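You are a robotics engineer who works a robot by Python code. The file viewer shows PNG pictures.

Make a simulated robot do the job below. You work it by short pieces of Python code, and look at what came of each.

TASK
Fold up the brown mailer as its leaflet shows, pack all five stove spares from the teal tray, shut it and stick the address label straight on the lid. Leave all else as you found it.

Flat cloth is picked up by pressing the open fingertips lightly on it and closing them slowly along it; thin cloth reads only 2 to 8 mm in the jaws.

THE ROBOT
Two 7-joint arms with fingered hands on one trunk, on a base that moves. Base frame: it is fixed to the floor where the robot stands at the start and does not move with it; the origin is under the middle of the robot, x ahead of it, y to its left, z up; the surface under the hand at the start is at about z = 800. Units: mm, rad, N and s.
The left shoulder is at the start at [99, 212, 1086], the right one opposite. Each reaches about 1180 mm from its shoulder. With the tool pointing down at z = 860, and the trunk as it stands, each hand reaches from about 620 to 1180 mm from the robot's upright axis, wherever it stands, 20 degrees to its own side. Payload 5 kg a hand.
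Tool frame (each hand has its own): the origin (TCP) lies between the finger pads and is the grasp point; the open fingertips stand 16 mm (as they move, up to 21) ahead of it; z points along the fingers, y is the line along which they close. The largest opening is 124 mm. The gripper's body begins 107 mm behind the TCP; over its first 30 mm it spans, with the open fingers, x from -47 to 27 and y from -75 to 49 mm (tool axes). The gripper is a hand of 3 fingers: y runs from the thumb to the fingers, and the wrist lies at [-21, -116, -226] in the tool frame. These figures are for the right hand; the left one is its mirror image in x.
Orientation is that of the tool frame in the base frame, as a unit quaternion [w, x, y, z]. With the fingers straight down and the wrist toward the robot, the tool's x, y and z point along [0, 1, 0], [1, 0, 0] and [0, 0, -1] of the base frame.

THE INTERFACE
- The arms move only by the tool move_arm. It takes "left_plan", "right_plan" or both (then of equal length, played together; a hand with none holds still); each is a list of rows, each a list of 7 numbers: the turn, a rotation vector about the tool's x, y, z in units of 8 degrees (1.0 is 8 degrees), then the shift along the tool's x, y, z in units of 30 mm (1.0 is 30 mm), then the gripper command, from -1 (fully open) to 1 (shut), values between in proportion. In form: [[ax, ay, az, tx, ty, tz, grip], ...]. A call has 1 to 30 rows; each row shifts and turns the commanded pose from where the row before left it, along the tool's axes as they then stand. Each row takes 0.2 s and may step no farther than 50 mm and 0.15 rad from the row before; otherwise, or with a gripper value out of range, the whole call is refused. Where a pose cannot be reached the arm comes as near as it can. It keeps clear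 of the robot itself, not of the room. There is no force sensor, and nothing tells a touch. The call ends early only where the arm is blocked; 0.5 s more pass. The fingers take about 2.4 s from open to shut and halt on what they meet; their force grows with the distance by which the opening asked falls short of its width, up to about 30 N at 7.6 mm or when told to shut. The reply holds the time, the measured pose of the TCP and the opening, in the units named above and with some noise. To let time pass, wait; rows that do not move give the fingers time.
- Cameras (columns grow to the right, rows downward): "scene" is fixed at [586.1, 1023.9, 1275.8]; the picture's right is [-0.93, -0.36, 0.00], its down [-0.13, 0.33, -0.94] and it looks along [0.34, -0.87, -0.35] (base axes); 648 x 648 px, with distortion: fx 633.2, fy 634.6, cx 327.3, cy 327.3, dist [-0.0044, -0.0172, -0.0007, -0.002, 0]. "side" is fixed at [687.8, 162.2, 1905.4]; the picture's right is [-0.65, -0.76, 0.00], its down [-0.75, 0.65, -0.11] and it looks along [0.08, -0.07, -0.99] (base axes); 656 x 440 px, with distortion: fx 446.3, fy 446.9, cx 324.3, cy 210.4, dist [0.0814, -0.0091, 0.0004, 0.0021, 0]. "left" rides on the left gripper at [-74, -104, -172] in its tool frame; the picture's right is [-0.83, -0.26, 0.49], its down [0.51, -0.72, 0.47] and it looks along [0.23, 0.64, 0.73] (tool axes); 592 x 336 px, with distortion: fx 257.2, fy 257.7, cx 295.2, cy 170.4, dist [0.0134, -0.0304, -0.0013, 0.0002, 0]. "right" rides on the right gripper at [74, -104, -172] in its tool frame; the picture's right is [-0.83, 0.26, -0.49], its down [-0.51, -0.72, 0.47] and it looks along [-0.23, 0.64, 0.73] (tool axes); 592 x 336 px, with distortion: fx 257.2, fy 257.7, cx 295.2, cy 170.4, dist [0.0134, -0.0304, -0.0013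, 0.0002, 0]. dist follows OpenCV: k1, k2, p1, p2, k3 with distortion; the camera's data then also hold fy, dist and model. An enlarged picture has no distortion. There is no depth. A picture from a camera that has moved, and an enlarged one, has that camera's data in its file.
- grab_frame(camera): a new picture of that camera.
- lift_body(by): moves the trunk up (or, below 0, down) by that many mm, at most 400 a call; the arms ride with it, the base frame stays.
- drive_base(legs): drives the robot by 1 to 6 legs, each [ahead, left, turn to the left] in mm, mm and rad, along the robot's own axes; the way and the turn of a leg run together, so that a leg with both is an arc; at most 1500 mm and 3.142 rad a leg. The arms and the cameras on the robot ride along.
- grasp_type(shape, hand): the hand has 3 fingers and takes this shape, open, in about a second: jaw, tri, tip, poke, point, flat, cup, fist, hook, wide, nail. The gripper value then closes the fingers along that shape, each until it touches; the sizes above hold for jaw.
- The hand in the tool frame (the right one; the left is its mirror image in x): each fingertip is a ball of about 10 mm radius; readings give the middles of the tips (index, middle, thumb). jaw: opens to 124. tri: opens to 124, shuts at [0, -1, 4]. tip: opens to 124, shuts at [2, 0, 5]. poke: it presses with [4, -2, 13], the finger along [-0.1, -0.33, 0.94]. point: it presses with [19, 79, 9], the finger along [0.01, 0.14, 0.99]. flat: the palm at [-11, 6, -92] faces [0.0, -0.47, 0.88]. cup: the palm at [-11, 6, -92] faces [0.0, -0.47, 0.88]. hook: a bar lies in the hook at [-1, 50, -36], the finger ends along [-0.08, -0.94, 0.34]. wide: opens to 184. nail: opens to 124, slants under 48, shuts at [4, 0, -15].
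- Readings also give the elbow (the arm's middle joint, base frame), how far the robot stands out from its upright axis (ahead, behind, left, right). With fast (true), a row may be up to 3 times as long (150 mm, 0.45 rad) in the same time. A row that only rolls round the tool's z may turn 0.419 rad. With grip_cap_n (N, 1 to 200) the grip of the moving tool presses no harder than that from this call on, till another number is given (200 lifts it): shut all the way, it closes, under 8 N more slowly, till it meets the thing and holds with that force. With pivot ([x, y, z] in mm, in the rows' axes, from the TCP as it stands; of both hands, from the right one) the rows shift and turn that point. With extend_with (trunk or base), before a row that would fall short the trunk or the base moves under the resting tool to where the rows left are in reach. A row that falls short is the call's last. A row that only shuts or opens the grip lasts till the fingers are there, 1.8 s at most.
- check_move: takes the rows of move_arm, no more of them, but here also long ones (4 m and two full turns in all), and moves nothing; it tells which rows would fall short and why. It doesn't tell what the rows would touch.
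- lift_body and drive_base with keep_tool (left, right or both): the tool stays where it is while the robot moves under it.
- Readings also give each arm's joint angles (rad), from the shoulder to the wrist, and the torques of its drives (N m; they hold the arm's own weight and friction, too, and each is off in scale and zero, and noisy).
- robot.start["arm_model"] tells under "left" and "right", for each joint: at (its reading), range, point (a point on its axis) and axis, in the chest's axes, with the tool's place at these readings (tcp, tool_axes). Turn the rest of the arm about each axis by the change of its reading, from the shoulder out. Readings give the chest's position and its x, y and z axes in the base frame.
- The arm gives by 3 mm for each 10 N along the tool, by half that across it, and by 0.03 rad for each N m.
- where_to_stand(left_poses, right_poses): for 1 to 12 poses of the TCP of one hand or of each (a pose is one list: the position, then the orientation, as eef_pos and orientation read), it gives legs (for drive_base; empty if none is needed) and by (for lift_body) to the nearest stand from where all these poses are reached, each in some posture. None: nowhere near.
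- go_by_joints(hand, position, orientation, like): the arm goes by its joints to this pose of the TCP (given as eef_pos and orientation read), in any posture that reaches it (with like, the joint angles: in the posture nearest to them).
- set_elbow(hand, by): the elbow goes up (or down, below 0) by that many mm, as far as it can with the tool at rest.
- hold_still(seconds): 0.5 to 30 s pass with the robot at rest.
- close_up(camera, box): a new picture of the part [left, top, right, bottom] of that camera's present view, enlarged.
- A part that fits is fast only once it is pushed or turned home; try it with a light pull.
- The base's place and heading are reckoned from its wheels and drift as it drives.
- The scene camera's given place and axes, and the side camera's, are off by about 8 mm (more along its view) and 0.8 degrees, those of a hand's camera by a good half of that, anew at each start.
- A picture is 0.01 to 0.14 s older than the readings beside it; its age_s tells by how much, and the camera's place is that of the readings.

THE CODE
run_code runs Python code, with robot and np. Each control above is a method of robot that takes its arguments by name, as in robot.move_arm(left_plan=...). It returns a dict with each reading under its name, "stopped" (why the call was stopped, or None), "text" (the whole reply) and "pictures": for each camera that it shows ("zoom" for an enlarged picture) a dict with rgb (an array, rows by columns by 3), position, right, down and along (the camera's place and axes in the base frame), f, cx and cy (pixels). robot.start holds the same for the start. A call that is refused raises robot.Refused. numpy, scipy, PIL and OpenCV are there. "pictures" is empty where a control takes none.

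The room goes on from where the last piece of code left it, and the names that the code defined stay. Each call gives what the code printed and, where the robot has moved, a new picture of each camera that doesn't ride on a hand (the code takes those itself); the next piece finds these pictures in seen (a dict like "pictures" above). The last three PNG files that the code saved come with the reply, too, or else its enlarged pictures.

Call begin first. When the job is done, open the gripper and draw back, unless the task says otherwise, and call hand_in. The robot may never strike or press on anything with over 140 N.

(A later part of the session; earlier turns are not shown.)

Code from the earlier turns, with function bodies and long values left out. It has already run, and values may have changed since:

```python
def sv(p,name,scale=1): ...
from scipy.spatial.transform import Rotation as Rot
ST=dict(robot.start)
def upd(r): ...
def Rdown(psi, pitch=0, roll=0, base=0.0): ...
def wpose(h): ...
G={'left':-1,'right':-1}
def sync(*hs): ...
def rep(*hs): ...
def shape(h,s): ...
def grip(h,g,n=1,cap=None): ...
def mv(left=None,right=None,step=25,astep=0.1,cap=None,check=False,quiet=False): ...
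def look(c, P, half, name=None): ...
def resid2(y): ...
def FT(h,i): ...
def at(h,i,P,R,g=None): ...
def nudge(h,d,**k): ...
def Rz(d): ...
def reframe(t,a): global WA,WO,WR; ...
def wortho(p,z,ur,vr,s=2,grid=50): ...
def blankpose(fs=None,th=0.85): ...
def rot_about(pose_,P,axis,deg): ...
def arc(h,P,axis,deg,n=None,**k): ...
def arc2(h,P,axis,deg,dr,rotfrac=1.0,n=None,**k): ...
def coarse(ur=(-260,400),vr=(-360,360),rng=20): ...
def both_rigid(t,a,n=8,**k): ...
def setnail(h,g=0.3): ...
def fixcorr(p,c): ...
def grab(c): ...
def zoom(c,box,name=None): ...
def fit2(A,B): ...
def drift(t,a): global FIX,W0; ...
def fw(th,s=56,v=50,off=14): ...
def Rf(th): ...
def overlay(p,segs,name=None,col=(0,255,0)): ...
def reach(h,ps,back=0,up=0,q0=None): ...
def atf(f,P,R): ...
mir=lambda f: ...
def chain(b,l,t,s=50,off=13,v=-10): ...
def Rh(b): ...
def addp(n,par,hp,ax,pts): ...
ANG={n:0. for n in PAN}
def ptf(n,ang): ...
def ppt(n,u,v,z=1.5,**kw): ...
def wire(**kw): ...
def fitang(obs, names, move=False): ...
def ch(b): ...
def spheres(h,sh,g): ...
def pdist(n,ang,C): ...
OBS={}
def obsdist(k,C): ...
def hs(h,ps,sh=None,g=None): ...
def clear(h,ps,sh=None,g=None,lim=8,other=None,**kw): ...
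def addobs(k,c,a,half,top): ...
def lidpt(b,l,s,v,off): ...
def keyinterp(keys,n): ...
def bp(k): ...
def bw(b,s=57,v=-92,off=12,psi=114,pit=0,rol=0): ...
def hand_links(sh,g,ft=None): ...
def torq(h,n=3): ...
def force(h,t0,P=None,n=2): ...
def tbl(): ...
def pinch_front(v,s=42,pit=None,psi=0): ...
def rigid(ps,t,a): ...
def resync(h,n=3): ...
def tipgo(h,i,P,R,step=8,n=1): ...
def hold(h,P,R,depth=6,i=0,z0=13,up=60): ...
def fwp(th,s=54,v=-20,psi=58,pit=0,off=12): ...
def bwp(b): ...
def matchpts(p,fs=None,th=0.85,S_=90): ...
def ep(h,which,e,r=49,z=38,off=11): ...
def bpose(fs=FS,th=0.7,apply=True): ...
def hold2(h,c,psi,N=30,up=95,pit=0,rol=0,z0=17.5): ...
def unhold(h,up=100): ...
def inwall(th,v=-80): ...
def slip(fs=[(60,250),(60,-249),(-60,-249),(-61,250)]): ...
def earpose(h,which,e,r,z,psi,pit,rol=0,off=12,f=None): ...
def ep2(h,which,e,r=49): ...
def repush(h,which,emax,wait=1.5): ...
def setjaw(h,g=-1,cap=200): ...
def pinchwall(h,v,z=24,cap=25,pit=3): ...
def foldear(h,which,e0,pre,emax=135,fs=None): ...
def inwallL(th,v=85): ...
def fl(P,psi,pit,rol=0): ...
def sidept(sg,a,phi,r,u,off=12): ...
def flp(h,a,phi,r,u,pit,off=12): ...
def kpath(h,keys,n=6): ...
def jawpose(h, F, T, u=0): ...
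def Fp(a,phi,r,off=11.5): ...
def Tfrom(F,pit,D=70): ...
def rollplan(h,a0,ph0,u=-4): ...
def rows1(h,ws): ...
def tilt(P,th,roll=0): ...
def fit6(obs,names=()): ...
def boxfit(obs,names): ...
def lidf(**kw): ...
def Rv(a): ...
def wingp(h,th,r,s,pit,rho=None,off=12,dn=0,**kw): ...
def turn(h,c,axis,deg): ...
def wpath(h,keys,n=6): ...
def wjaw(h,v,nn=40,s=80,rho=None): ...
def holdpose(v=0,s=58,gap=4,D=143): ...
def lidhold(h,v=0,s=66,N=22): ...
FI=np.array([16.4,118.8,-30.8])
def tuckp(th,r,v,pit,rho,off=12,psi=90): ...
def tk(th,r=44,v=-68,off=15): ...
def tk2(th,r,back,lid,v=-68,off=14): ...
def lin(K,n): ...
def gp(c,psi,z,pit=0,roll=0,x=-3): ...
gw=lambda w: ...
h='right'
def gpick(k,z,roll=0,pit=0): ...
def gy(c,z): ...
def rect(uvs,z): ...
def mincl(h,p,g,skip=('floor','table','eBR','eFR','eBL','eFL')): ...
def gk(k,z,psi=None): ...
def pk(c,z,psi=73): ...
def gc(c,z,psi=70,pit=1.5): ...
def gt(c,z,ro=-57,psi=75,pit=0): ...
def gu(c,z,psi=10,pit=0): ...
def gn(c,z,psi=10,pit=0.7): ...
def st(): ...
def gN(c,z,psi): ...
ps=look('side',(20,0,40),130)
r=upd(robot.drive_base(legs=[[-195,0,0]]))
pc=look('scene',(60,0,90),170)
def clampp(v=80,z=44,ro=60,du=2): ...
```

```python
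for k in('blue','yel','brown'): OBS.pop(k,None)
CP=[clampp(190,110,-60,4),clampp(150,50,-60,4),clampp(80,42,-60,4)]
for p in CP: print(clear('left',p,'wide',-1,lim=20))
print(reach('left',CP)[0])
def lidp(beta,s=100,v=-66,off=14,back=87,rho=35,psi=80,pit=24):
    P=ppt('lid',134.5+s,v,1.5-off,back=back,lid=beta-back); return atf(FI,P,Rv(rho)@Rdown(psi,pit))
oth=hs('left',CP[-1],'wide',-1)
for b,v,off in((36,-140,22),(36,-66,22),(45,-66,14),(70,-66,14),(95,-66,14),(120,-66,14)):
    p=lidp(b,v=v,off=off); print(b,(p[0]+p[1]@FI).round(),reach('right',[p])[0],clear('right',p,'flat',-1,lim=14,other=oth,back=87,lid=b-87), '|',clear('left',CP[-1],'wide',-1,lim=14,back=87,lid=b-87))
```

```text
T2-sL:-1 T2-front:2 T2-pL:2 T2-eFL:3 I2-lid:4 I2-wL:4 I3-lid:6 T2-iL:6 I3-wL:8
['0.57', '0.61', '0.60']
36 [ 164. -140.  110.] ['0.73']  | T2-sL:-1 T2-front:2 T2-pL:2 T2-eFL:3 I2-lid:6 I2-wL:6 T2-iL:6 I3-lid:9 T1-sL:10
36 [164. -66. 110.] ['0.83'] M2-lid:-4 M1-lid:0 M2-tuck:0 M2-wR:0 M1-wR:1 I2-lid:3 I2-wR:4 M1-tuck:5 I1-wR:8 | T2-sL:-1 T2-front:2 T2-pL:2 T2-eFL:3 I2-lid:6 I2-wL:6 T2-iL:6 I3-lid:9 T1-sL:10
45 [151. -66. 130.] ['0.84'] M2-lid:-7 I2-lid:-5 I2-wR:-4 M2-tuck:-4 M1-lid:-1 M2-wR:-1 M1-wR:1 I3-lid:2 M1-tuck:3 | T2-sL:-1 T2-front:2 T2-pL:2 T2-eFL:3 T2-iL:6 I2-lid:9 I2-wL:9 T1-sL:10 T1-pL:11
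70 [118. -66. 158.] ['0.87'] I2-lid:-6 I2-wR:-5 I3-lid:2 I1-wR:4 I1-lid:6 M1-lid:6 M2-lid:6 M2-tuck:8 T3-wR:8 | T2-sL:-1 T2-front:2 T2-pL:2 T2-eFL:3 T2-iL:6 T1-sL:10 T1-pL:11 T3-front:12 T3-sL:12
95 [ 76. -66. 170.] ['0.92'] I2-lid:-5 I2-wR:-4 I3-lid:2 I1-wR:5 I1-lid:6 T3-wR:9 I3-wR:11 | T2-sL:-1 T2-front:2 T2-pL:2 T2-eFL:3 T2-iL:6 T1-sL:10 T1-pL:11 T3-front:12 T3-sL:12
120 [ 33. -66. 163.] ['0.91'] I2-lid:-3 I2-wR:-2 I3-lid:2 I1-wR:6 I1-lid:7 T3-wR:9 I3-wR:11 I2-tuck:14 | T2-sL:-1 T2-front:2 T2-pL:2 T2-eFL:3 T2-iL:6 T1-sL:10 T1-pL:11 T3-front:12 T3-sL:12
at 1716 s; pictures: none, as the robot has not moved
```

```python
def clampp(v=92,z=44,ro=-68,du=2,pit=6):
    R=Rdown(0,0,ro)@Rot.from_euler('x',-np.radians(pit)).as_matrix(); return (np.array([du,v,z])-R@[3.5,0,-2],R)
CP=[clampp(190,110,du=3),clampp(150,48,du=3),clampp(88,44,du=3)]
for p in CP: print(clear('left',p,'wide',-1,lim=22), (p[0]+np.array([[-9,79,0],[16,78,0],[0,-79,-3]])@p[1].T).round().tolist())
print(reach('left',CP)[0])
oth=hs('left',CP[-1],'wide',-1)
for psi_,pit_,rho_ in((90,32,22),(88,30,28)):
  for b,v,off in((36,-140,22),(36,-66,22),(45,-66,14),(70,-66,14),(95,-66,14),(120,-66,14)):
    p=lidp(b,v=v,off=off,psi=psi_,pit=pit_,rho=rho_); print(b,(p[0]+p[1]@FI).round(),reach('right',[p])[0],clear('right',p,'flat',-1,lim=14,other=oth,back=87,lid=b-87))
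```

```text
[[82.0, 191.0, 124.0], [81.0, 200.0, 101.0], [-76.0, 182.0, 111.0]]
 [[82.0, 151.0, 62.0], [81.0, 160.0, 39.0], [-76.0, 142.0, 49.0]]
T2-sL:5 T2-eFL:8 T2-front:8 T2-pL:9 I3-lid:10 I3-wL:11 T2-iL:12 T1-sL:15 T3-front:15 [[82.0, 89.0, 58.0], [81.0, 98.0, 35.0], [-76.0, 80.0, 45.0]]
['0.54', '0.59', '0.58']
36 [ 164. -140.  110.] ['0.16'] 
36 [164. -66. 110.] ['0.51'] I2-lid:8 M1-lid:8 M2-lid:8 I2-wR:9 M2-tuck:9 M1-tuck:11 I3-lid:12 M1-wR:13 M2-wR:13
45 [151. -66. 130.] ['0.53'] I2-lid:1 I2-wR:2 I3-lid:4 M2-lid:5 M1-lid:6 M2-tuck:7 I1-wR:9 M1-tuck:9 I1-lid:10
70 [118. -66. 158.] ['0.57'] I2-lid:2 I2-wR:3 I3-lid:5 I1-wR:10 I1-lid:11 I3-wR:13
95 [ 76. -66. 170.] ['0.61'] I2-lid:2 I2-wR:4 I3-lid:4 I1-lid:11 I1-wR:11 I3-wR:13
120 [ 33. -66. 163.] ['0.64'] I2-lid:2 I3-lid:3 I2-wR:4 I1-lid:12 I1-wR:12 I3-wR:13
36 [ 164. -140.  110.] ['0.50'] 
36 [164. -66. 110.] ['0.60'] M2-lid:3 M1-lid:4 M2-tuck:5 I2-lid:6 M1-tuck:7 I2-wR:8 M1-wR:8 M2-wR:8 I3-lid:12
45 [151. -66. 130.] ['0.61'] I2-lid:-1 I2-wR:0 M2-lid:1 M1-lid:2 M2-tuck:2 I3-lid:4 M1-tuck:5 M1-wR:7 M2-wR:7
70 [118. -66. 158.] ['0.64'] I2-lid:0 I2-wR:1 I3-lid:4 I1-lid:9 I1-wR:9 I3-wR:13 T3-wR:13
95 [ 76. -66. 170.] ['0.68'] I2-lid:1 I2-wR:2 I3-lid:4 I1-lid:10 I1-wR:10 I3-wR:13 T3-wR:14
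120 [ 33. -66. 163.] ['0.71'] I2-lid:2 I2-wR:3 I3-lid:3 I1-lid:11 I1-wR:11 I3-wR:12
at 1716 s; pictures: none, as the robot has not moved
```

```python
grip('left',-1,2)
mv(left=[((-80,330,240),Rdown(-20,10,-30)),CP[0]],quiet=True); resync('left',2)
mv(left=CP[1:],step=12)
pl=grab('left'); overlay(pl,wire(),'a.png')
grip('left',1,1,cap=11); grip('left',1,3); rep('left')
ps=look('side',(50,20,50),170); overlay(ps,wire(),'b.png')
pl=grab('left'); overlay(pl,wire(),'c.png')
```

```text
left tcp [ 1.5 85.7 48.1] err [-1.7  0.9  1.6] aerr [-0.  -0.  -0.2] w 183.9 tips [[100.3, 109.2, 68.0], [101.6, 118.4, 43.7], [-103.2, 94.8, 51.7]]
left tcp [ 1.3 86.4 48.6] err [-1.9  1.6  2.1] aerr [-0.2 -0.2 -0.2] w 159.6 tips [[80.6, 93.3, 61.3], [78.2, 98.1, 37.7], [-95.6, 91.1, 50.2]]
at 1727 s; pictures: scene, side, a.png, b.png, c.png
```

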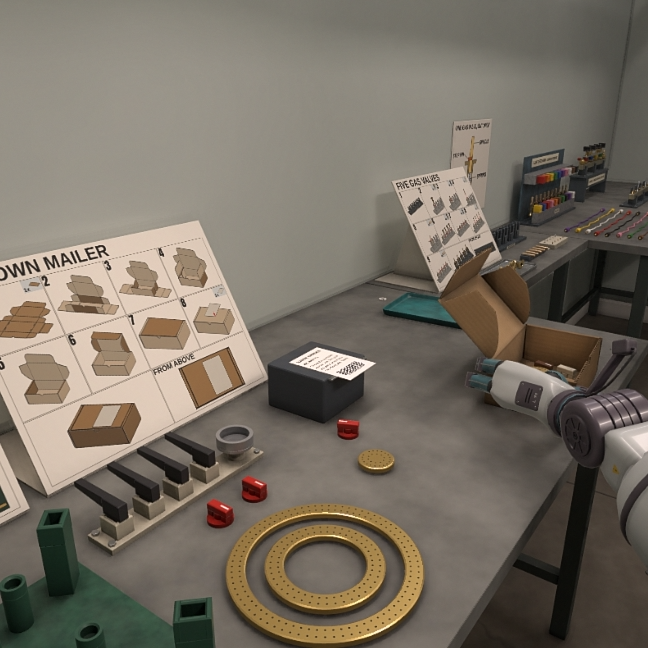

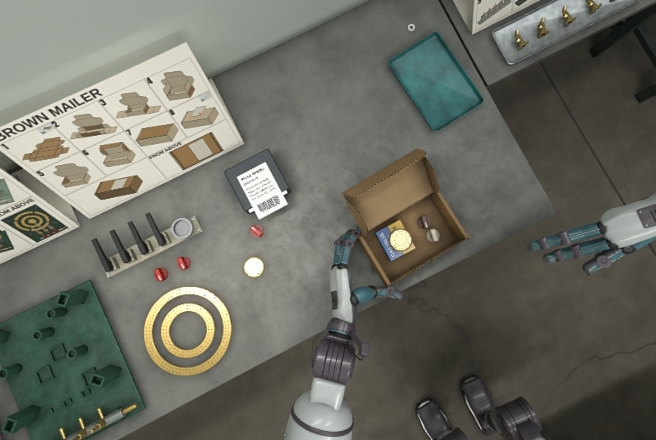

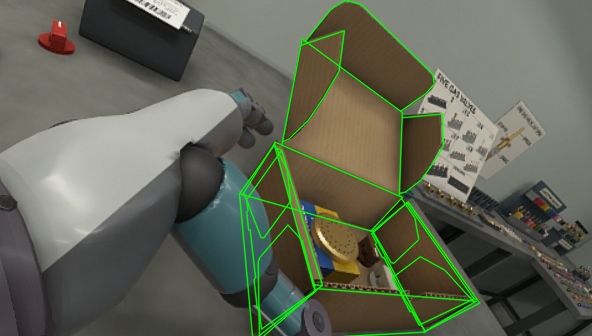

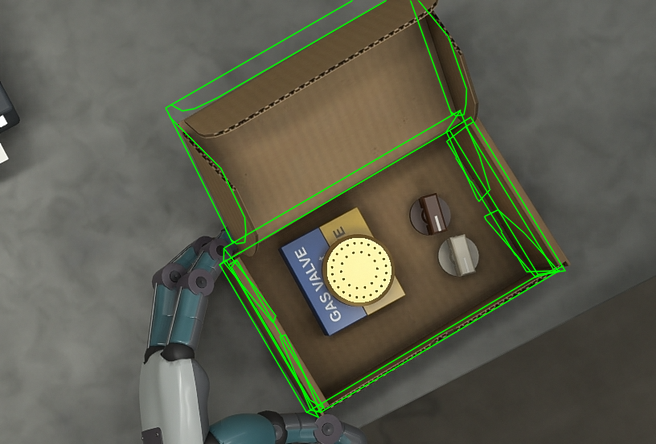

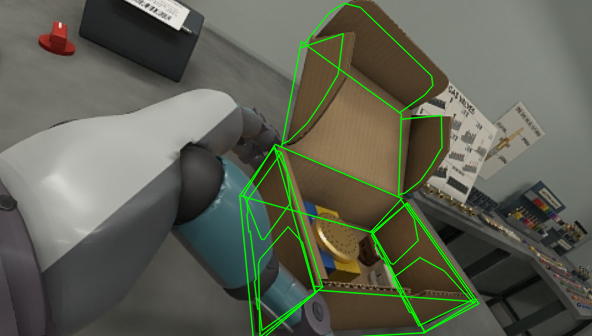

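```python
ps=look('side',(50,20,50),170,'a.png')
plz=zoom('left',(200,0,592,336),'b.png')
```

```text
at 1727 s; pictures: a.png, b.png
```

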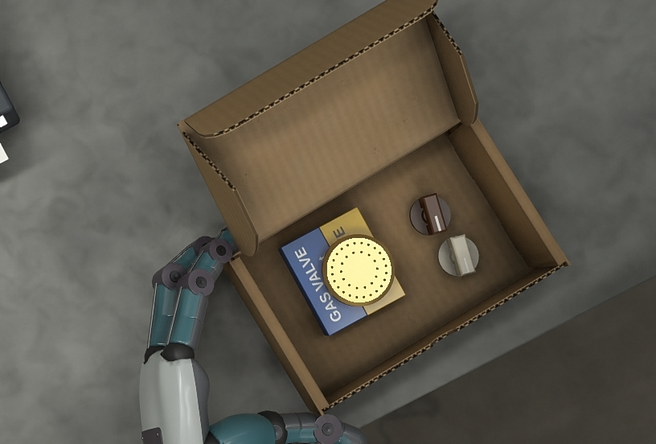

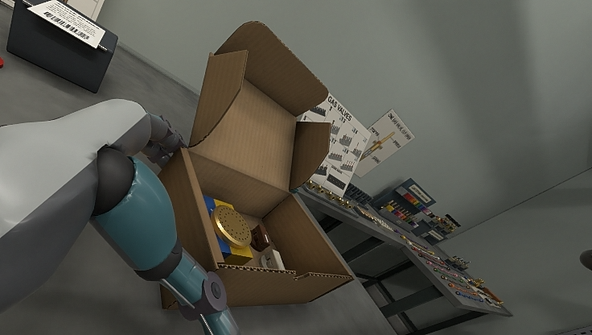

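```python
ANG['back']=90
obs=[(ps,(569,264),'sR',-67,-176),(ps,(223,264),'sL',67,176),(ps,(320,416),'sL',-67,176),(ps,(177,124),'lid',264,96.5),(ps,(234,189),'wL',236,157),(ps,(460,50),'wR',236,-157),
(plz,(246,49),'wL',236,157),(plz,(211,53),'lid',264,96.5),(plz,(330,124),'wR',236,-157),(plz,(356,280),'sR',-67,-176),(plz,(219,267),'front',-135.5,104),(plz,(187,148),'back',134.5,100),(plz,(291,194),'back',134.5,-100)]
boxfit(obs,['lid','back','wL','wR','front'])
overlay(ps,wire(),'a.png'); overlay(plz,wire(),'b.png')
b0=ANG['lid']+ANG['back']; print(b0)
def lp(b,v=-66,off=13,s=100): return lidp(b,s,v,off,ANG['back'],24,88,31)
grip('right',-1,2); print(ST['right_fingertips'])
p0=lp(b0,-140,24)
mv(right=[((60,-300,170),Rdown(84,20)),(p0[0]+[-20,-40,30],p0[1]),p0],quiet=True); resync('right',2)
mv(right=[lp(b0,-66,24)],step=10)
mv(right=[lp(b) for b in np.arange(b0-3,91,4)],step=9)
pl=grab('left'); overlay(pl,wire(lid=89-ANG['back']),'c.png'); rep('left')
```

```text
{'lid': np.float64(-45.6), 'back': np.float64(87.7), 'wL': np.float64(96.7), 'wR': np.float64(94.3), 'front': np.float64(95.4)} [ 0.9 -2.3  1. ] res 4.5
42.034327577232865
[[16.4, 115.6, -25.6], [-15.6, 131.5, -23.8], [52.5, 68.8, -57.9]]
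right tcp [ 205.6 -152.5   44.1] err [-2.3  0.   0.6] aerr [ 0.1  0.1 -0. ] w 0.2 tips [[160.5, -66.1, 113.3], [187.5, -52.7, 132.6], [124.2, -121.6, 101.1]]
right tcp [ 133.8 -152.    93.9] err [-2.   0.4  0.3] aerr [ 0.2  0.2 -0.2] w 119.2 tips [[84.3, -65.6, 172.5], [116.1, -52.5, 182.6], [52.5, -121.0, 151.1]]
left tcp [ 2.  88.2 48.6] err [-1.8  1.1  2.1] aerr [ 0.1 -0.2 -0.1] w 159.3 tips [[81.4, 94.2, 61.9], [77.3, 96.3, 37.0], [-96.4, 93.7, 50.3]]
at 1738 s; pictures: scene, side, a.png, b.png, c.png
```

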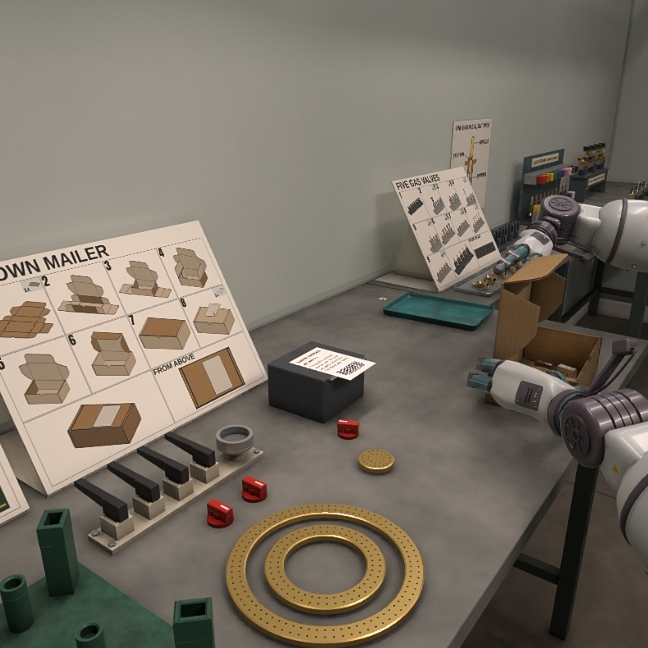

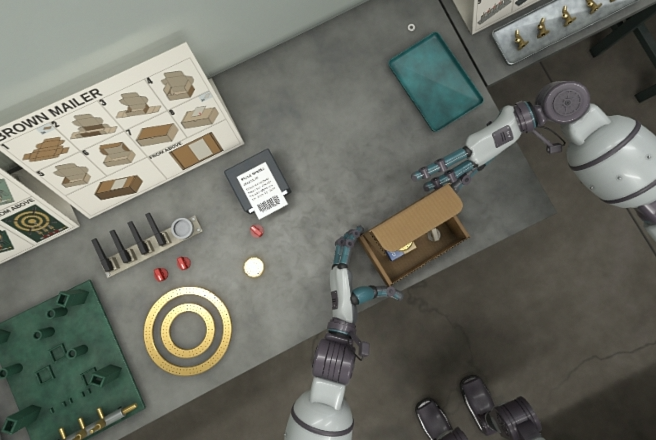

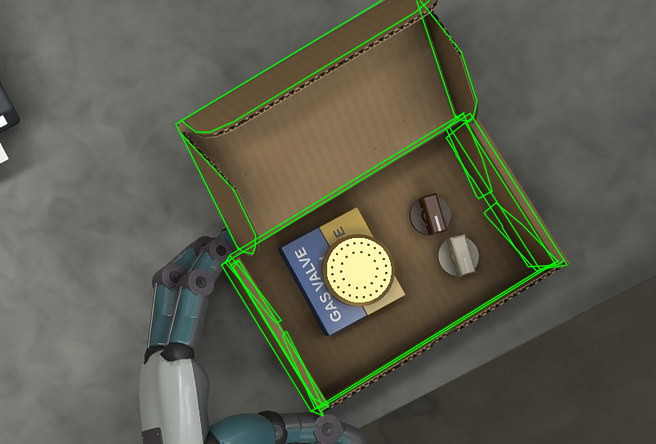

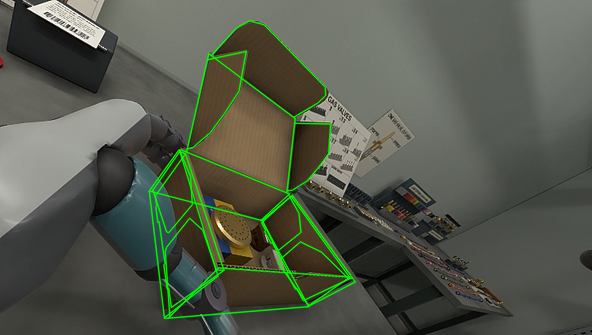

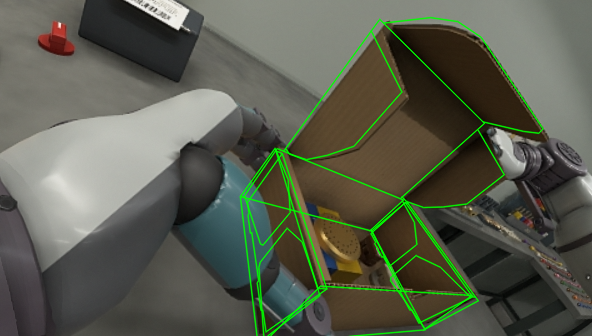

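```python
for b in(120,135,145):
    p=lp(b); print(b,reach('right',[p])[0],clear('right',p,'flat',-1,lim=14,lid=b-ANG['back']))
mv(right=[lp(b) for b in np.arange(92,121,4)],step=9)
pl=look('left',(30,20,90),130,'a.png'); ps=look('side',(20,0,80),140,'b.png'); pr=grab('right'); sv(pr,'c.png'); rep('left')
```

```text
120 ['0.66'] I2-lid:1 I2-wR:2 I3-lid:2 I1-wR:10 I1-lid:11 I3-wR:12
135 ['0.68'] I2-lid:1 I3-lid:1 I2-wR:2 I1-lid:11 I1-wR:11 I3-wR:12
145 ['0.69'] I2-lid:1 I3-lid:1 I2-wR:2 I1-wR:11 I3-wR:11 I1-lid:12 T3-wR:14
right tcp [  78.5 -151.7   88.2] err [-0.4  0.8  0.7] aerr [ 0.  -0.  -0.2] w 119.2 tips [[30.8, -65.7, 164.5], [60.4, -51.8, 176.5], [-3.0, -120.4, 144.9]]
left tcp [ 1.7 88.1 48.4] err [-2.1  1.   1.9] aerr [-0.1 -0.2 -0.3] w 159.4 tips [[80.4, 92.0, 61.1], [77.0, 96.0, 36.7], [-96.6, 94.0, 50.2]]
at 1740 s; pictures: scene, side, a.png, b.png, c.png
```

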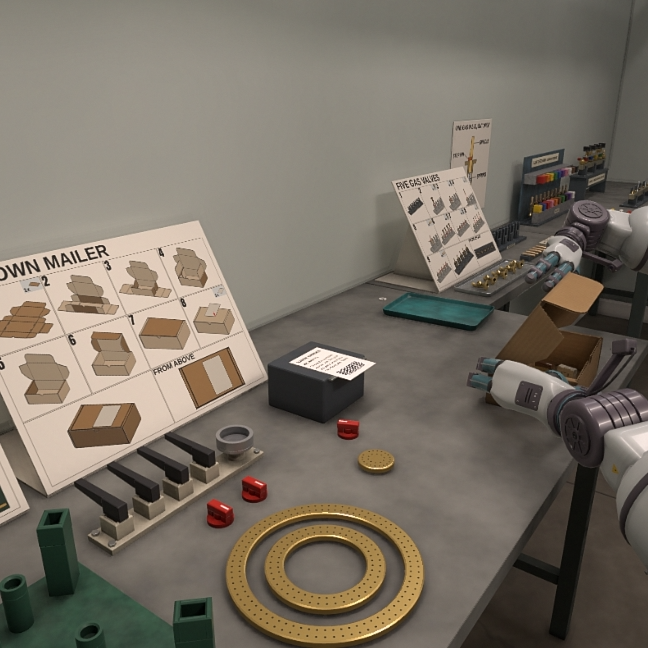

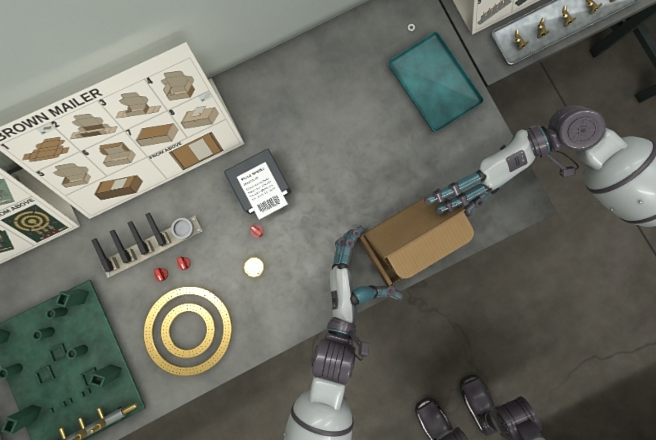

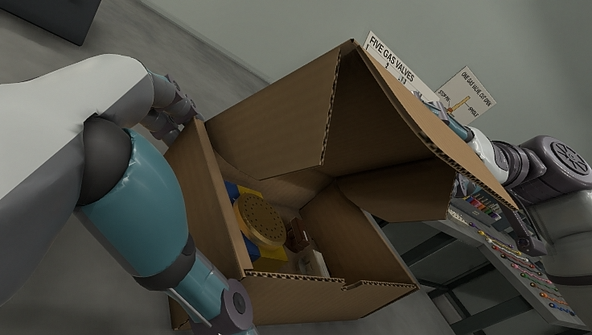

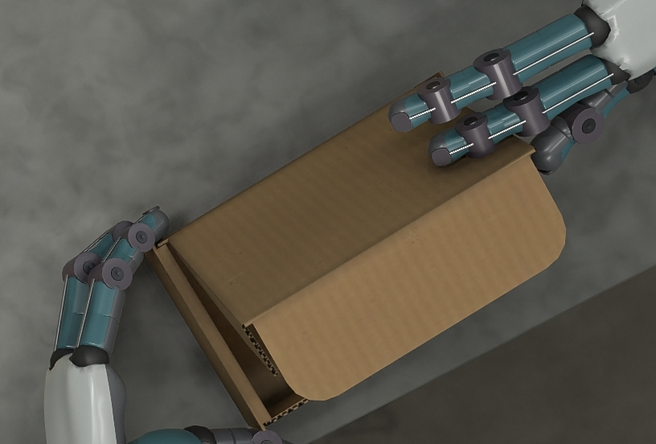

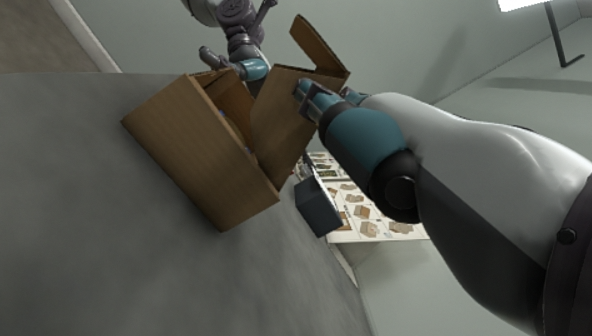

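```python
mv(right=[lp(b) for b in np.arange(124,141,4)],step=9)
pl=look('left',(20,20,80),130,'a.png'); pr=look('right',(20,-96,80),110,'b.png')
grip('right',-1,5)
mv(right=[lp(b) for b in np.arange(137,94,-3)],step=9)
mv(right=[lp(92,-66,18),lp(92,-170,22)],step=12,quiet=True)
nudge('right',(0,-40,60),quiet=True)
pl=look('left',(20,20,100),140,'c.png')
```

```text
right tcp [  48.2 -152.2   67.3] err [-1.1  0.3 -1.3] aerr [ 0.2 -0.1 -0.3] w 0.0 tips [[0.6, -64.6, 142.4], [30.2, -52.5, 155.9], [-33.3, -121.0, 124.0]]
right tcp [ 119.8 -152.5   95.7] err [-2.1 -0.   0.6] aerr [ 0.1 -0.3 -0.2] w 119.0 tips [[72.0, -65.7, 168.9], [101.2, -52.7, 184.0], [38.0, -121.4, 152.1]]
at 1750 s; pictures: scene, side, a.png, b.png, c.png
```

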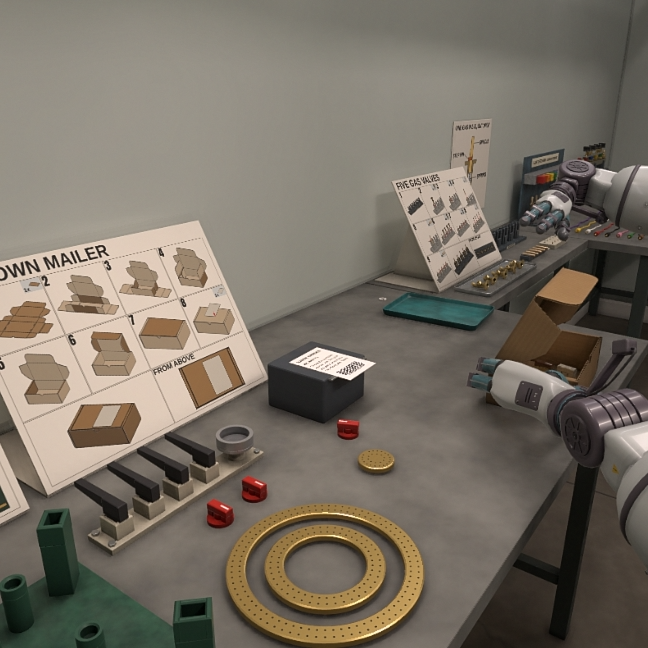

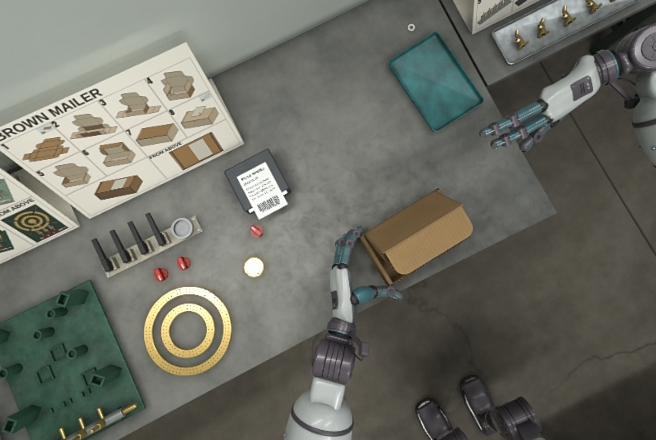

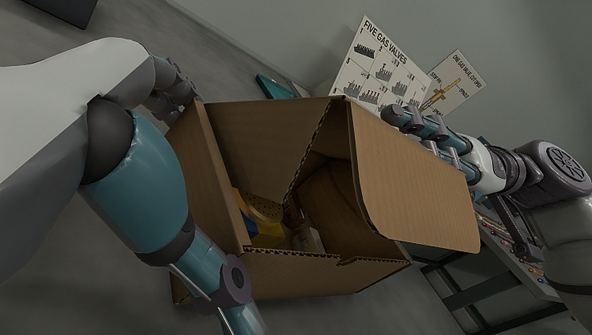

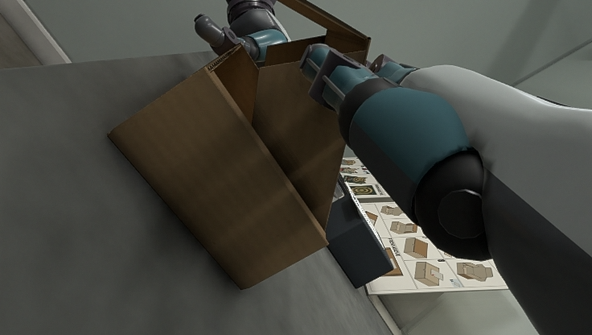

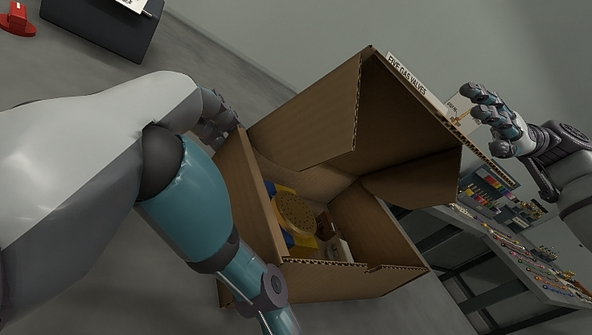

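```python
setjaw('right',-0.6)
ps=look('side',(0,0,100),140,'a.png'); pc=look('scene',(0,0,120),150,'b.png'); pl=look('left',(0,20,110),150,'c.png')
```

```text
right [[8.7, 59.3, 4.6], [-15.6, 59.6, 5.1], [1.0, -60.9, 2.9]]
at 1760 s; pictures: scene, side, a.png, b.png, c.png
```

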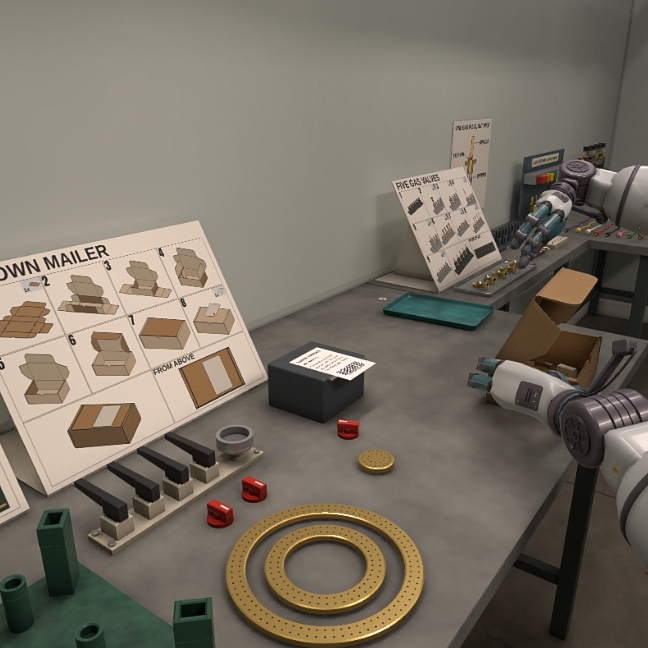

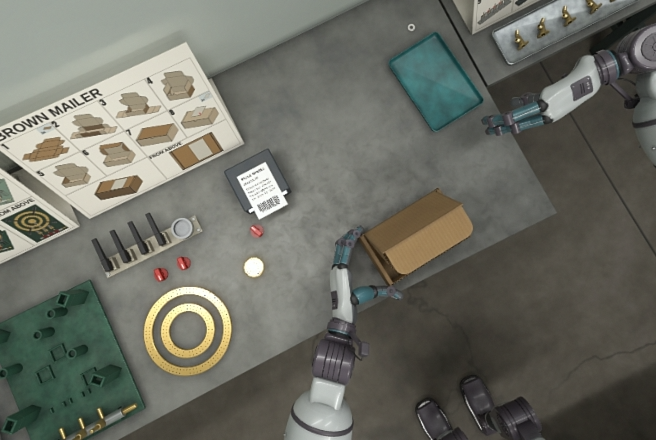

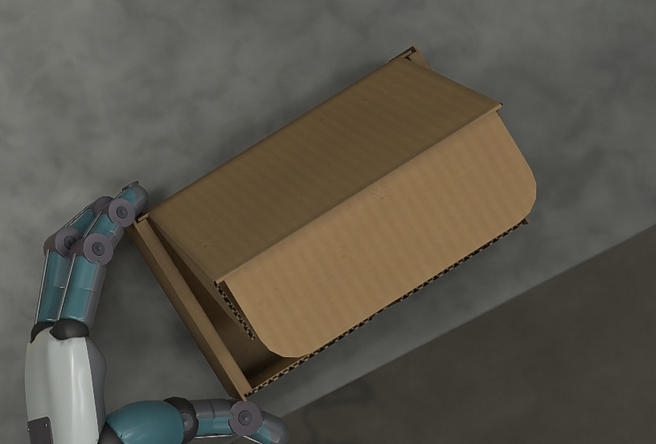

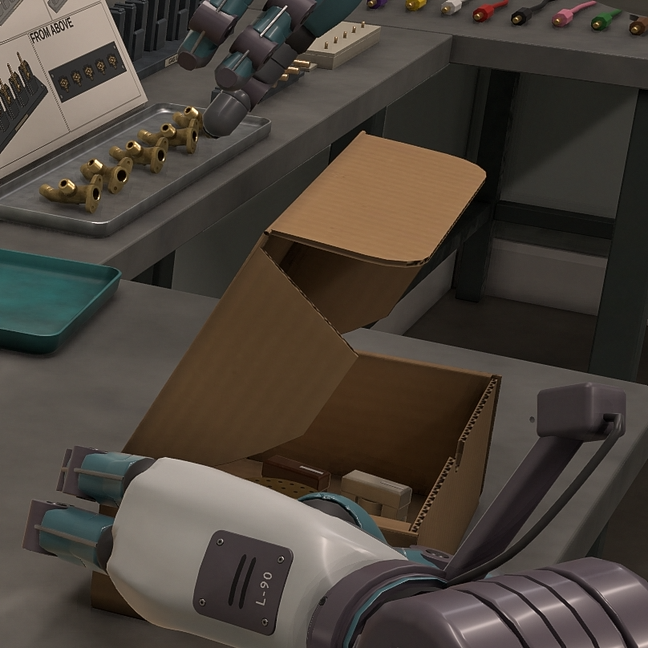

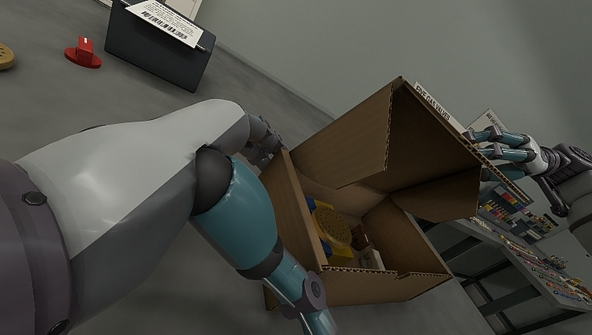

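```python
ANG['lid']=25; ANG['back']=89
obs=[(ps,(528,221),'front',-135.5,-104),(ps,(248,397),'front',-135.5,104),(ps,(413,48),'back',134.5,-104),(ps,(139,218),'back',134.5,104),(ps,(216,281),'lid',264,96.5),(ps,(501,104),'lid',264,-96.5),(ps,(256,339),'wL',236,157),(ps,(303,357),'tuck',327,70),(ps,(526,218),'tuck',327,-72),
(pc,(264,232),'lid',264,96.5),(pc,(363,131),'lid',264,-96.5),(pc,(359,355),'wL',236,157),(pc,(497,377),'front',-135.5,-104),
(pl,(400,77),'lid',264,96.5),(pl,(385,169),'wL',236,157),(pl,(322,268),'front',-135.5,104),(pl,(450,278),'front',-135.5,-104),(pl,(477,217),'wR',236,-157)]
boxfit(obs,['lid','back','tuck','front','wL','wR'])
overlay(ps,wire(),'a.png'); overlay(pl,wire(),'b.png')
def tj(beta,th,s=95,r=36,v=0,offF=13,offT=13):
    kw=dict(lid=beta-ANG['back'],tuck=th)
    F=ppt('lid',134.5+s,v,1.5-offF,**kw); T=ppt('tuck',264+r,v,1.5-offT,**kw); d=F-T; D=np.linalg.norm(d)
    pit=np.degrees(np.arctan2(d[2],d[0])); R=Rdown(0,pit); return ((F+T)/2-R@[-2,0,4.3],R,float(np.clip((40.5-D/2)/31,-1,1)))
def tinfo(beta,th,**k):
    kw=dict(lid=beta-ANG['back'],tuck=th); p=tj(beta,th,**k); return 'tip',ppt('tuck',327,0,0,**kw).round(0)[[0,2]],'tcp',p[0].round(),'pit',round(np.degrees(np.arcsin(p[1][2,1])),1),'g',round(p[2],2),reach('right',[p])[0],clear('right',p,'jaw',p[2],lim=10,other=oth,**kw)
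oth=hs('left',wpose('left'),'wide',-1)
print('front top inner',ppt('front',-135.5,0,3))
for b,t in((130,70),(138,72),(140,85),(143,100),(146,108),(150,108),(155,108),(160,104)): print(b,t,*tinfo(b,t))
```

```text
{'lid': np.float64(21.5), 'back': np.float64(91.9), 'tuck': np.float64(71.9), 'front': np.float64(92.2), 'wL': np.float64(96.5), 'wR': np.float64(100.0)} [ 0.2 -5.2  0.1] res 9.9
front top inner [-63.4   0.   69.4]
130 70 tip [-78. 148.] tcp [-21.   2. 163.] pit -14.3 g 0.13 ['0.58'] I3-lid:1 M3-lid:1 T3-tuck:2
138 72 tip [-87. 125.] tcp [-33.   2. 150.] pit -5.3 g 0.14 ['0.52'] I3-lid:1 M3-lid:1 T3-tuck:2
140 85 tip [-80. 109.] tcp [-35.   2. 142.] pit 3.3 g 0.18 ['0.43'] I3-lid:1 M3-lid:1 T3-tuck:2
143 100 tip [-69.  91.] tcp [-36.   2. 133.] pit 14.0 g 0.25 ['0.34'] I3-lid:1 M3-lid:1 T3-tuck:2
146 108 tip [-61.  81.] tcp [-37.   2. 126.] pit 21.1 g 0.3 ['0.29'] I3-lid:1 M3-lid:1 T3-tuck:2
150 108 tip [-62.  72.] tcp [-41.   2. 118.] pit 25.1 g 0.3 ['0.27'] I3-lid:1 M3-lid:1 T3-tuck:2
155 108 tip [-62.  61.] tcp [-45.   2. 109.] pit 30.1 g 0.3 ['0.25'] I3-lid:1 M3-lid:1 T3-tuck:2 T3-front:9
160 104 tip [-65.  51.] tcp [-49.   2. 100.] pit 33.1 g 0.28 ['0.24'] I3-lid:1 M3-lid:1 T3-front:1 T3-tuck:2
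at 1760 s; pictures: a.png, b.png
```

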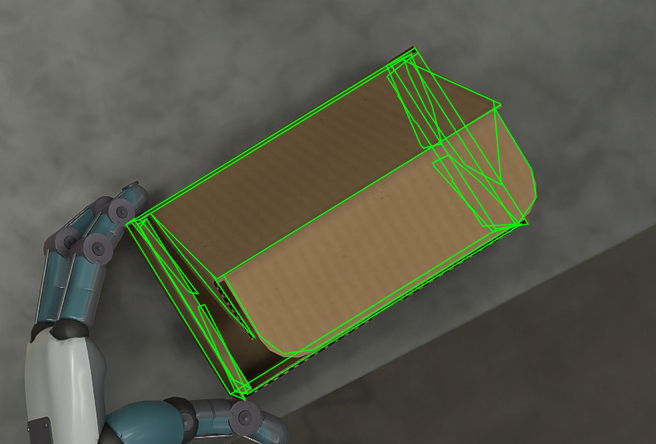

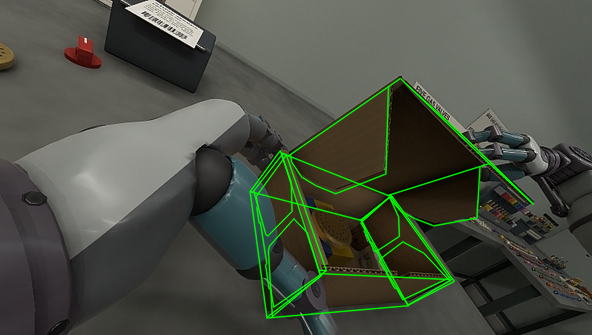

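```python
V0=8
def tjF(beta,pit,g,s=95,offF=13,v=V0):
    F=ppt('lid',134.5+s,v,1.5-offF,lid=beta-ANG['back']); R=Rdown(0,pit); return (F-R@[-3.5,40.5-31*g,4.8],R,g)
b0=ANG['lid']+ANG['back']
A1=tjF(b0,-6,-0.6,offF=26); A0=(A1[0]+[0,0,75],A1[1])
pl_=[tjF(b,-6,-0.6) for b in np.arange(b0,139,4)]
print(reach('right',[A0,A1]+pl_)[0])
print(clear('right',A0,'jaw',-0.6,lim=20,other=oth),'|',clear('right',A1,'jaw',-0.6,lim=20,other=oth))
for b in(120,130,138): print(clear('right',tjF(b,-6,-0.6),'jaw',-0.6,lim=25,other=oth,lid=b-ANG['back']))
mv(right=[((60,-230,270),Rdown(55,5)),((10,-100,270),Rdown(20,-3)),A0],quiet=True); resync('right',2)
mv(right=[A1],step=10)
mv(right=pl_,step=8)
mv(right=[tj(138,73,v=V0)],step=3)
grip('right',G['right'],2); rep('right')
pl=look('left',(-30,20,100),110); overlay(pl,wire(lid=138-ANG['back'],tuck=73),'a.png'); pc=look('scene',(-20,0,110),120); overlay(pc,wire(lid=138-ANG['back'],tuck=73),'b.png')
```

```text
['0.54', '0.59', '0.57', '0.56', '0.54', '0.52', '0.51', '0.49', '0.48']
 | T3-tuck:5 T2-tuck:8 I3-lid:15 M3-lid:15
I3-lid:2 M3-lid:2 T3-tuck:16 T2-tuck:17 I2-lid:18 M2-lid:19
I3-lid:2 M3-lid:2 I2-lid:19 M2-lid:19 T3-tuck:22
I3-lid:2 M3-lid:2 I2-lid:19 M2-lid:19
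right tcp [ -8.9  12.8 178.8] err [-1.4  1.3  1.4] aerr [ 0.  -0.2 -0.1] w 97.9 tips [[49.6, 21.4, 168.3], [49.9, -2.9, 167.7], [-69.8, 13.9, 182.1]]
right tcp [-55.4  13.6 155.4] err [-0.6  2.1  1.7] aerr [ 0.1 -0.3 -0.1] w 97.9 tips [[3.2, 22.2, 144.9], [4.1, -1.2, 144.4], [-116.3, 14.7, 158.6]]
right tcp [-33.4  10.6 151.7] err [-0.6  0.6  2.2] aerr [ 0.   0.3 -0.1] w 67.4 tips [[9.9, 19.2, 142.7], [11.8, -5.6, 142.7], [-73.8, 11.5, 151.6]]
right tcp [-33.6  10.4 151.7] err [-0.8  0.4  2.2] aerr [-0.2  0.2 -0.1] w 60.7 tips [[7.4, 18.9, 142.5], [9.8, -4.5, 142.8], [-71.2, 11.5, 150.7]]
at 1773 s; pictures: scene, side, a.png, b.png
```

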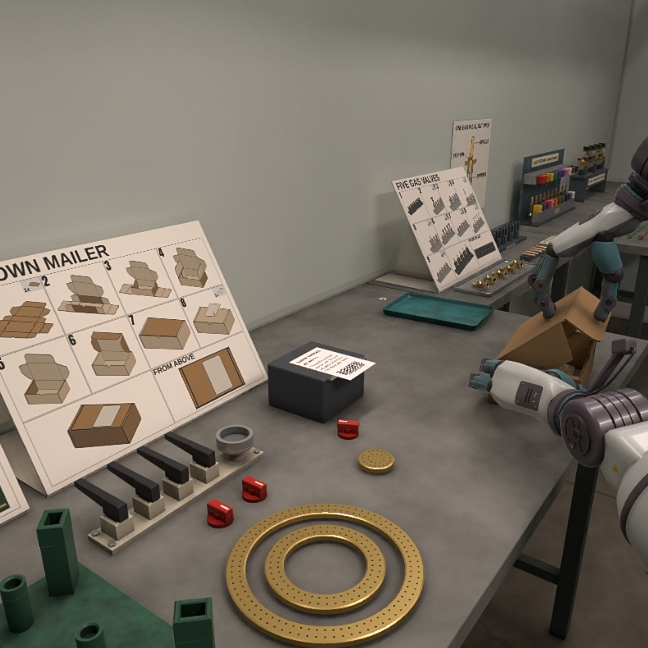

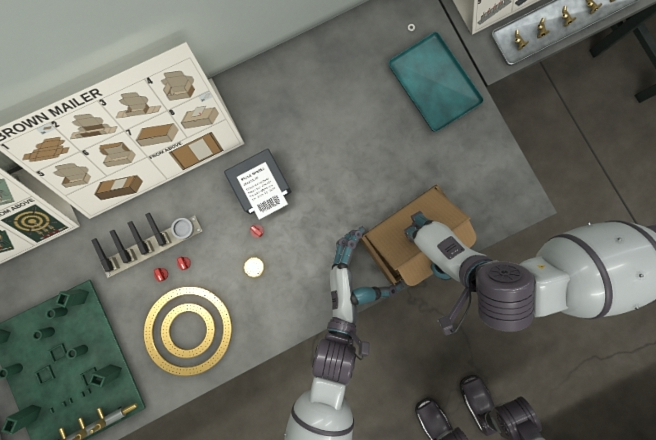

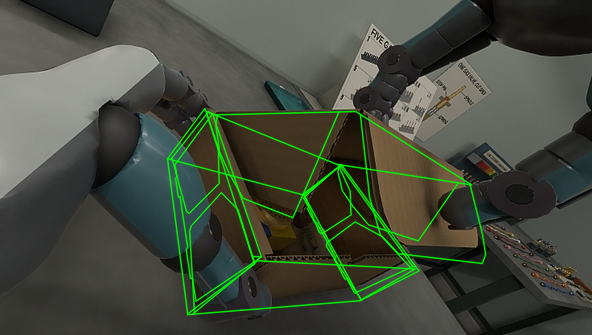

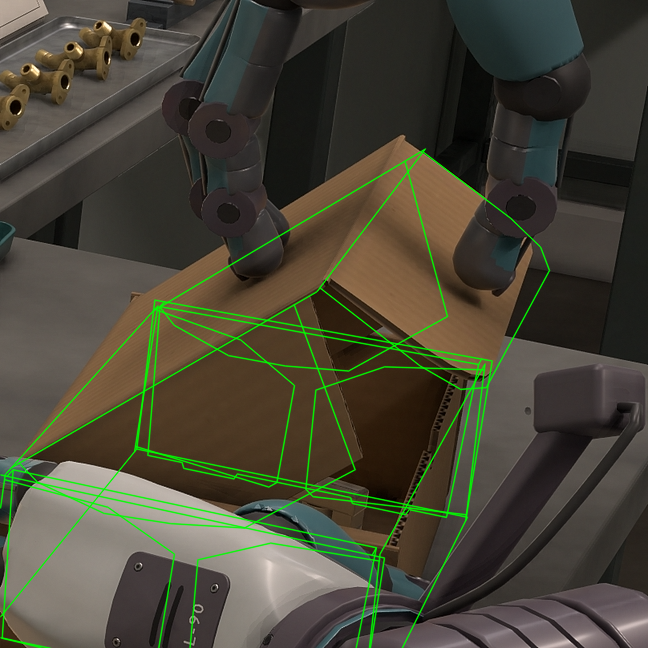

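```python
ps=look('side',(-10,0,90),140,'a.png'); pc=look('scene',(-10,0,100),130,'b.png'); pl=look('left',(-20,20,100),110,'c.png'); rep('left')
```

```text
left tcp [ 2.9 93.3 47.6] err [-0.9  1.   1.1] aerr [-0.1  0.1  0.1] w 137.0 tips [[78.1, 96.2, 59.1], [75.5, 100.2, 34.2], [-75.1, 89.2, 44.4]]
at 1776 s; pictures: a.png, b.png, c.png
```

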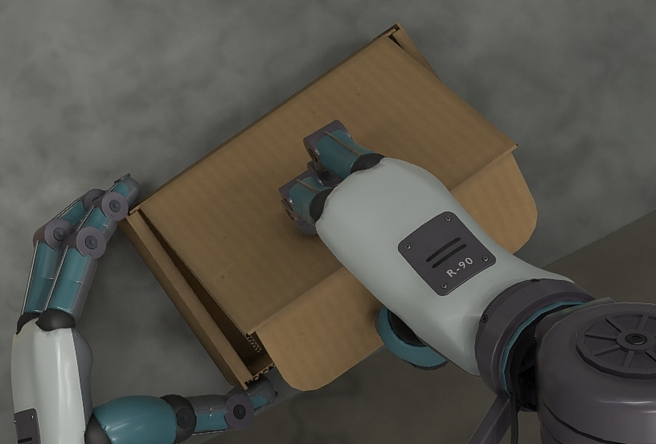

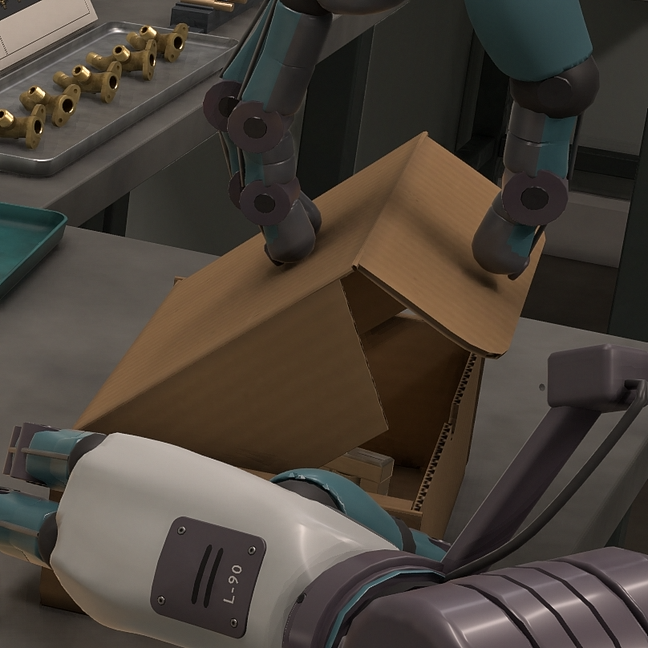

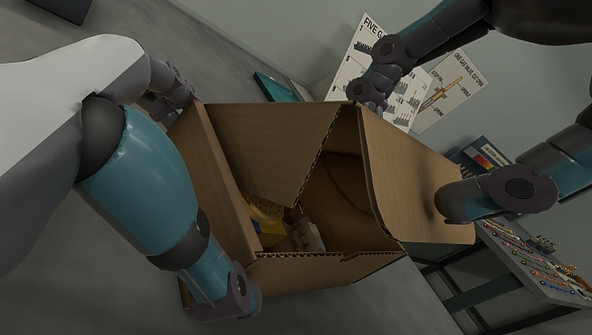

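```python
ANG['lid']=45; ANG['tuck']=72
obs=[(ps,(250,384),'front',-135.5,104),(ps,(396,25),'back',134.5,-104),(ps,(131,213),'back',134.5,104),(ps,(251,334),'lid',264,96.5),(ps,(518,146),'lid',264,-96.5),(ps,(320,388),'tuck',327,70),
(pc,(355,266),'lid',264,96.5),(pc,(424,131),'lid',264,-96.5),(pc,(387,429),'wL',236,157),(pc,(477,353),'front',-135.5,-104),(pc,(415,511),'front',-135.5,104),(pc,(177,279),'back',134.5,-104),
(pl,(356,101),'lid',264,96.5),(pl,(292,208),'wL',236,157),(pl,(252,253),'front',-135.5,104),(pl,(405,252),'front',-135.5,-104),(pl,(201,104),'back',134.5,104),(pl,(400,240),'tuck',327,72)]
boxfit(obs,['lid','back','tuck','front','wL'])
overlay(ps,wire(),'a.png'); overlay(pl,wire(),'b.png'); overlay(pc,wire(),'c.png'); rep()
print('front top inner',ppt('front',-135.5,0,3),'hinge',ppt('lid',134.5,0),ANG['lid']+ANG['back'])
for b,t in((138,72),(140,85),(143,100),(146,108),(150,108),(150,112),(155,110),(160,104)): print(b,t,*tinfo(b,t,v=V0))
```

```text
{'lid': np.float64(53.3), 'back': np.float64(83.2), 'tuck': np.float64(74.5), 'front': np.float64(102.1), 'wL': np.float64(94.6)} [-7.2 -4.9  3. ] res 17.4
left tcp [15.2 97.5 47.6] err [-0.8  1.   1.1] aerr [-0.1  0.1  0.1] w 137.0 tips [[90.5, 96.6, 59.1], [88.1, 100.7, 34.2], [-62.9, 97.5, 44.4]]
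right tcp [-25.6  16.7 151.7] err [-0.8  0.5  2.2] aerr [-0.1  0.2 -0.1] w 60.7 tips [[15.8, 23.0, 142.5], [17.1, -0.5, 142.8], [-63.1, 19.7, 150.7]]
front top inner [-51.7   0.   67.7] hinge [75.   0.  68.5] 136.55087590122747
138 72 tip [-77. 125.] tcp [-23.  10. 149.] pit -5.3 g 0.14 ['0.53'] I3-lid:1 M3-lid:1 T3-tuck:2
140 85 tip [-70. 108.] tcp [-24.  10. 142.] pit 3.3 g 0.18 ['0.44'] I3-lid:1 M3-lid:1 T3-tuck:2
143 100 tip [-58.  91.] tcp [-26.  10. 132.] pit 14.0 g 0.25 ['0.34'] I3-lid:1 M3-lid:1 T3-tuck:2
146 108 tip [-51.  81.] tcp [-27.  10. 125.] pit 21.1 g 0.3 ['0.30'] I3-lid:1 M3-lid:1 T3-tuck:2
150 108 tip [-52.  72.] tcp [-31.  10. 118.] pit 25.1 g 0.3 ['0.27'] I3-lid:1 M3-lid:1 T3-tuck:2
150 112 tip [-47.  71.] tcp [-30.  10. 117.] pit 27.2 g 0.32 ['0.27'] I3-lid:1 M3-lid:1 T3-tuck:2
155 110 tip [-49.  61.] tcp [-34.  10. 108.] pit 31.1 g 0.31 ['0.25'] I3-lid:1 M3-lid:1 T3-tuck:2 T3-front:10
160 104 tip [-55.  50.] tcp [-39.  10.  99.] pit 33.1 g 0.28 ['0.24'] I3-lid:1 M3-lid:1 T3-tuck:2 T3-front:3
at 1776 s; pictures: a.png, b.png, c.png
```

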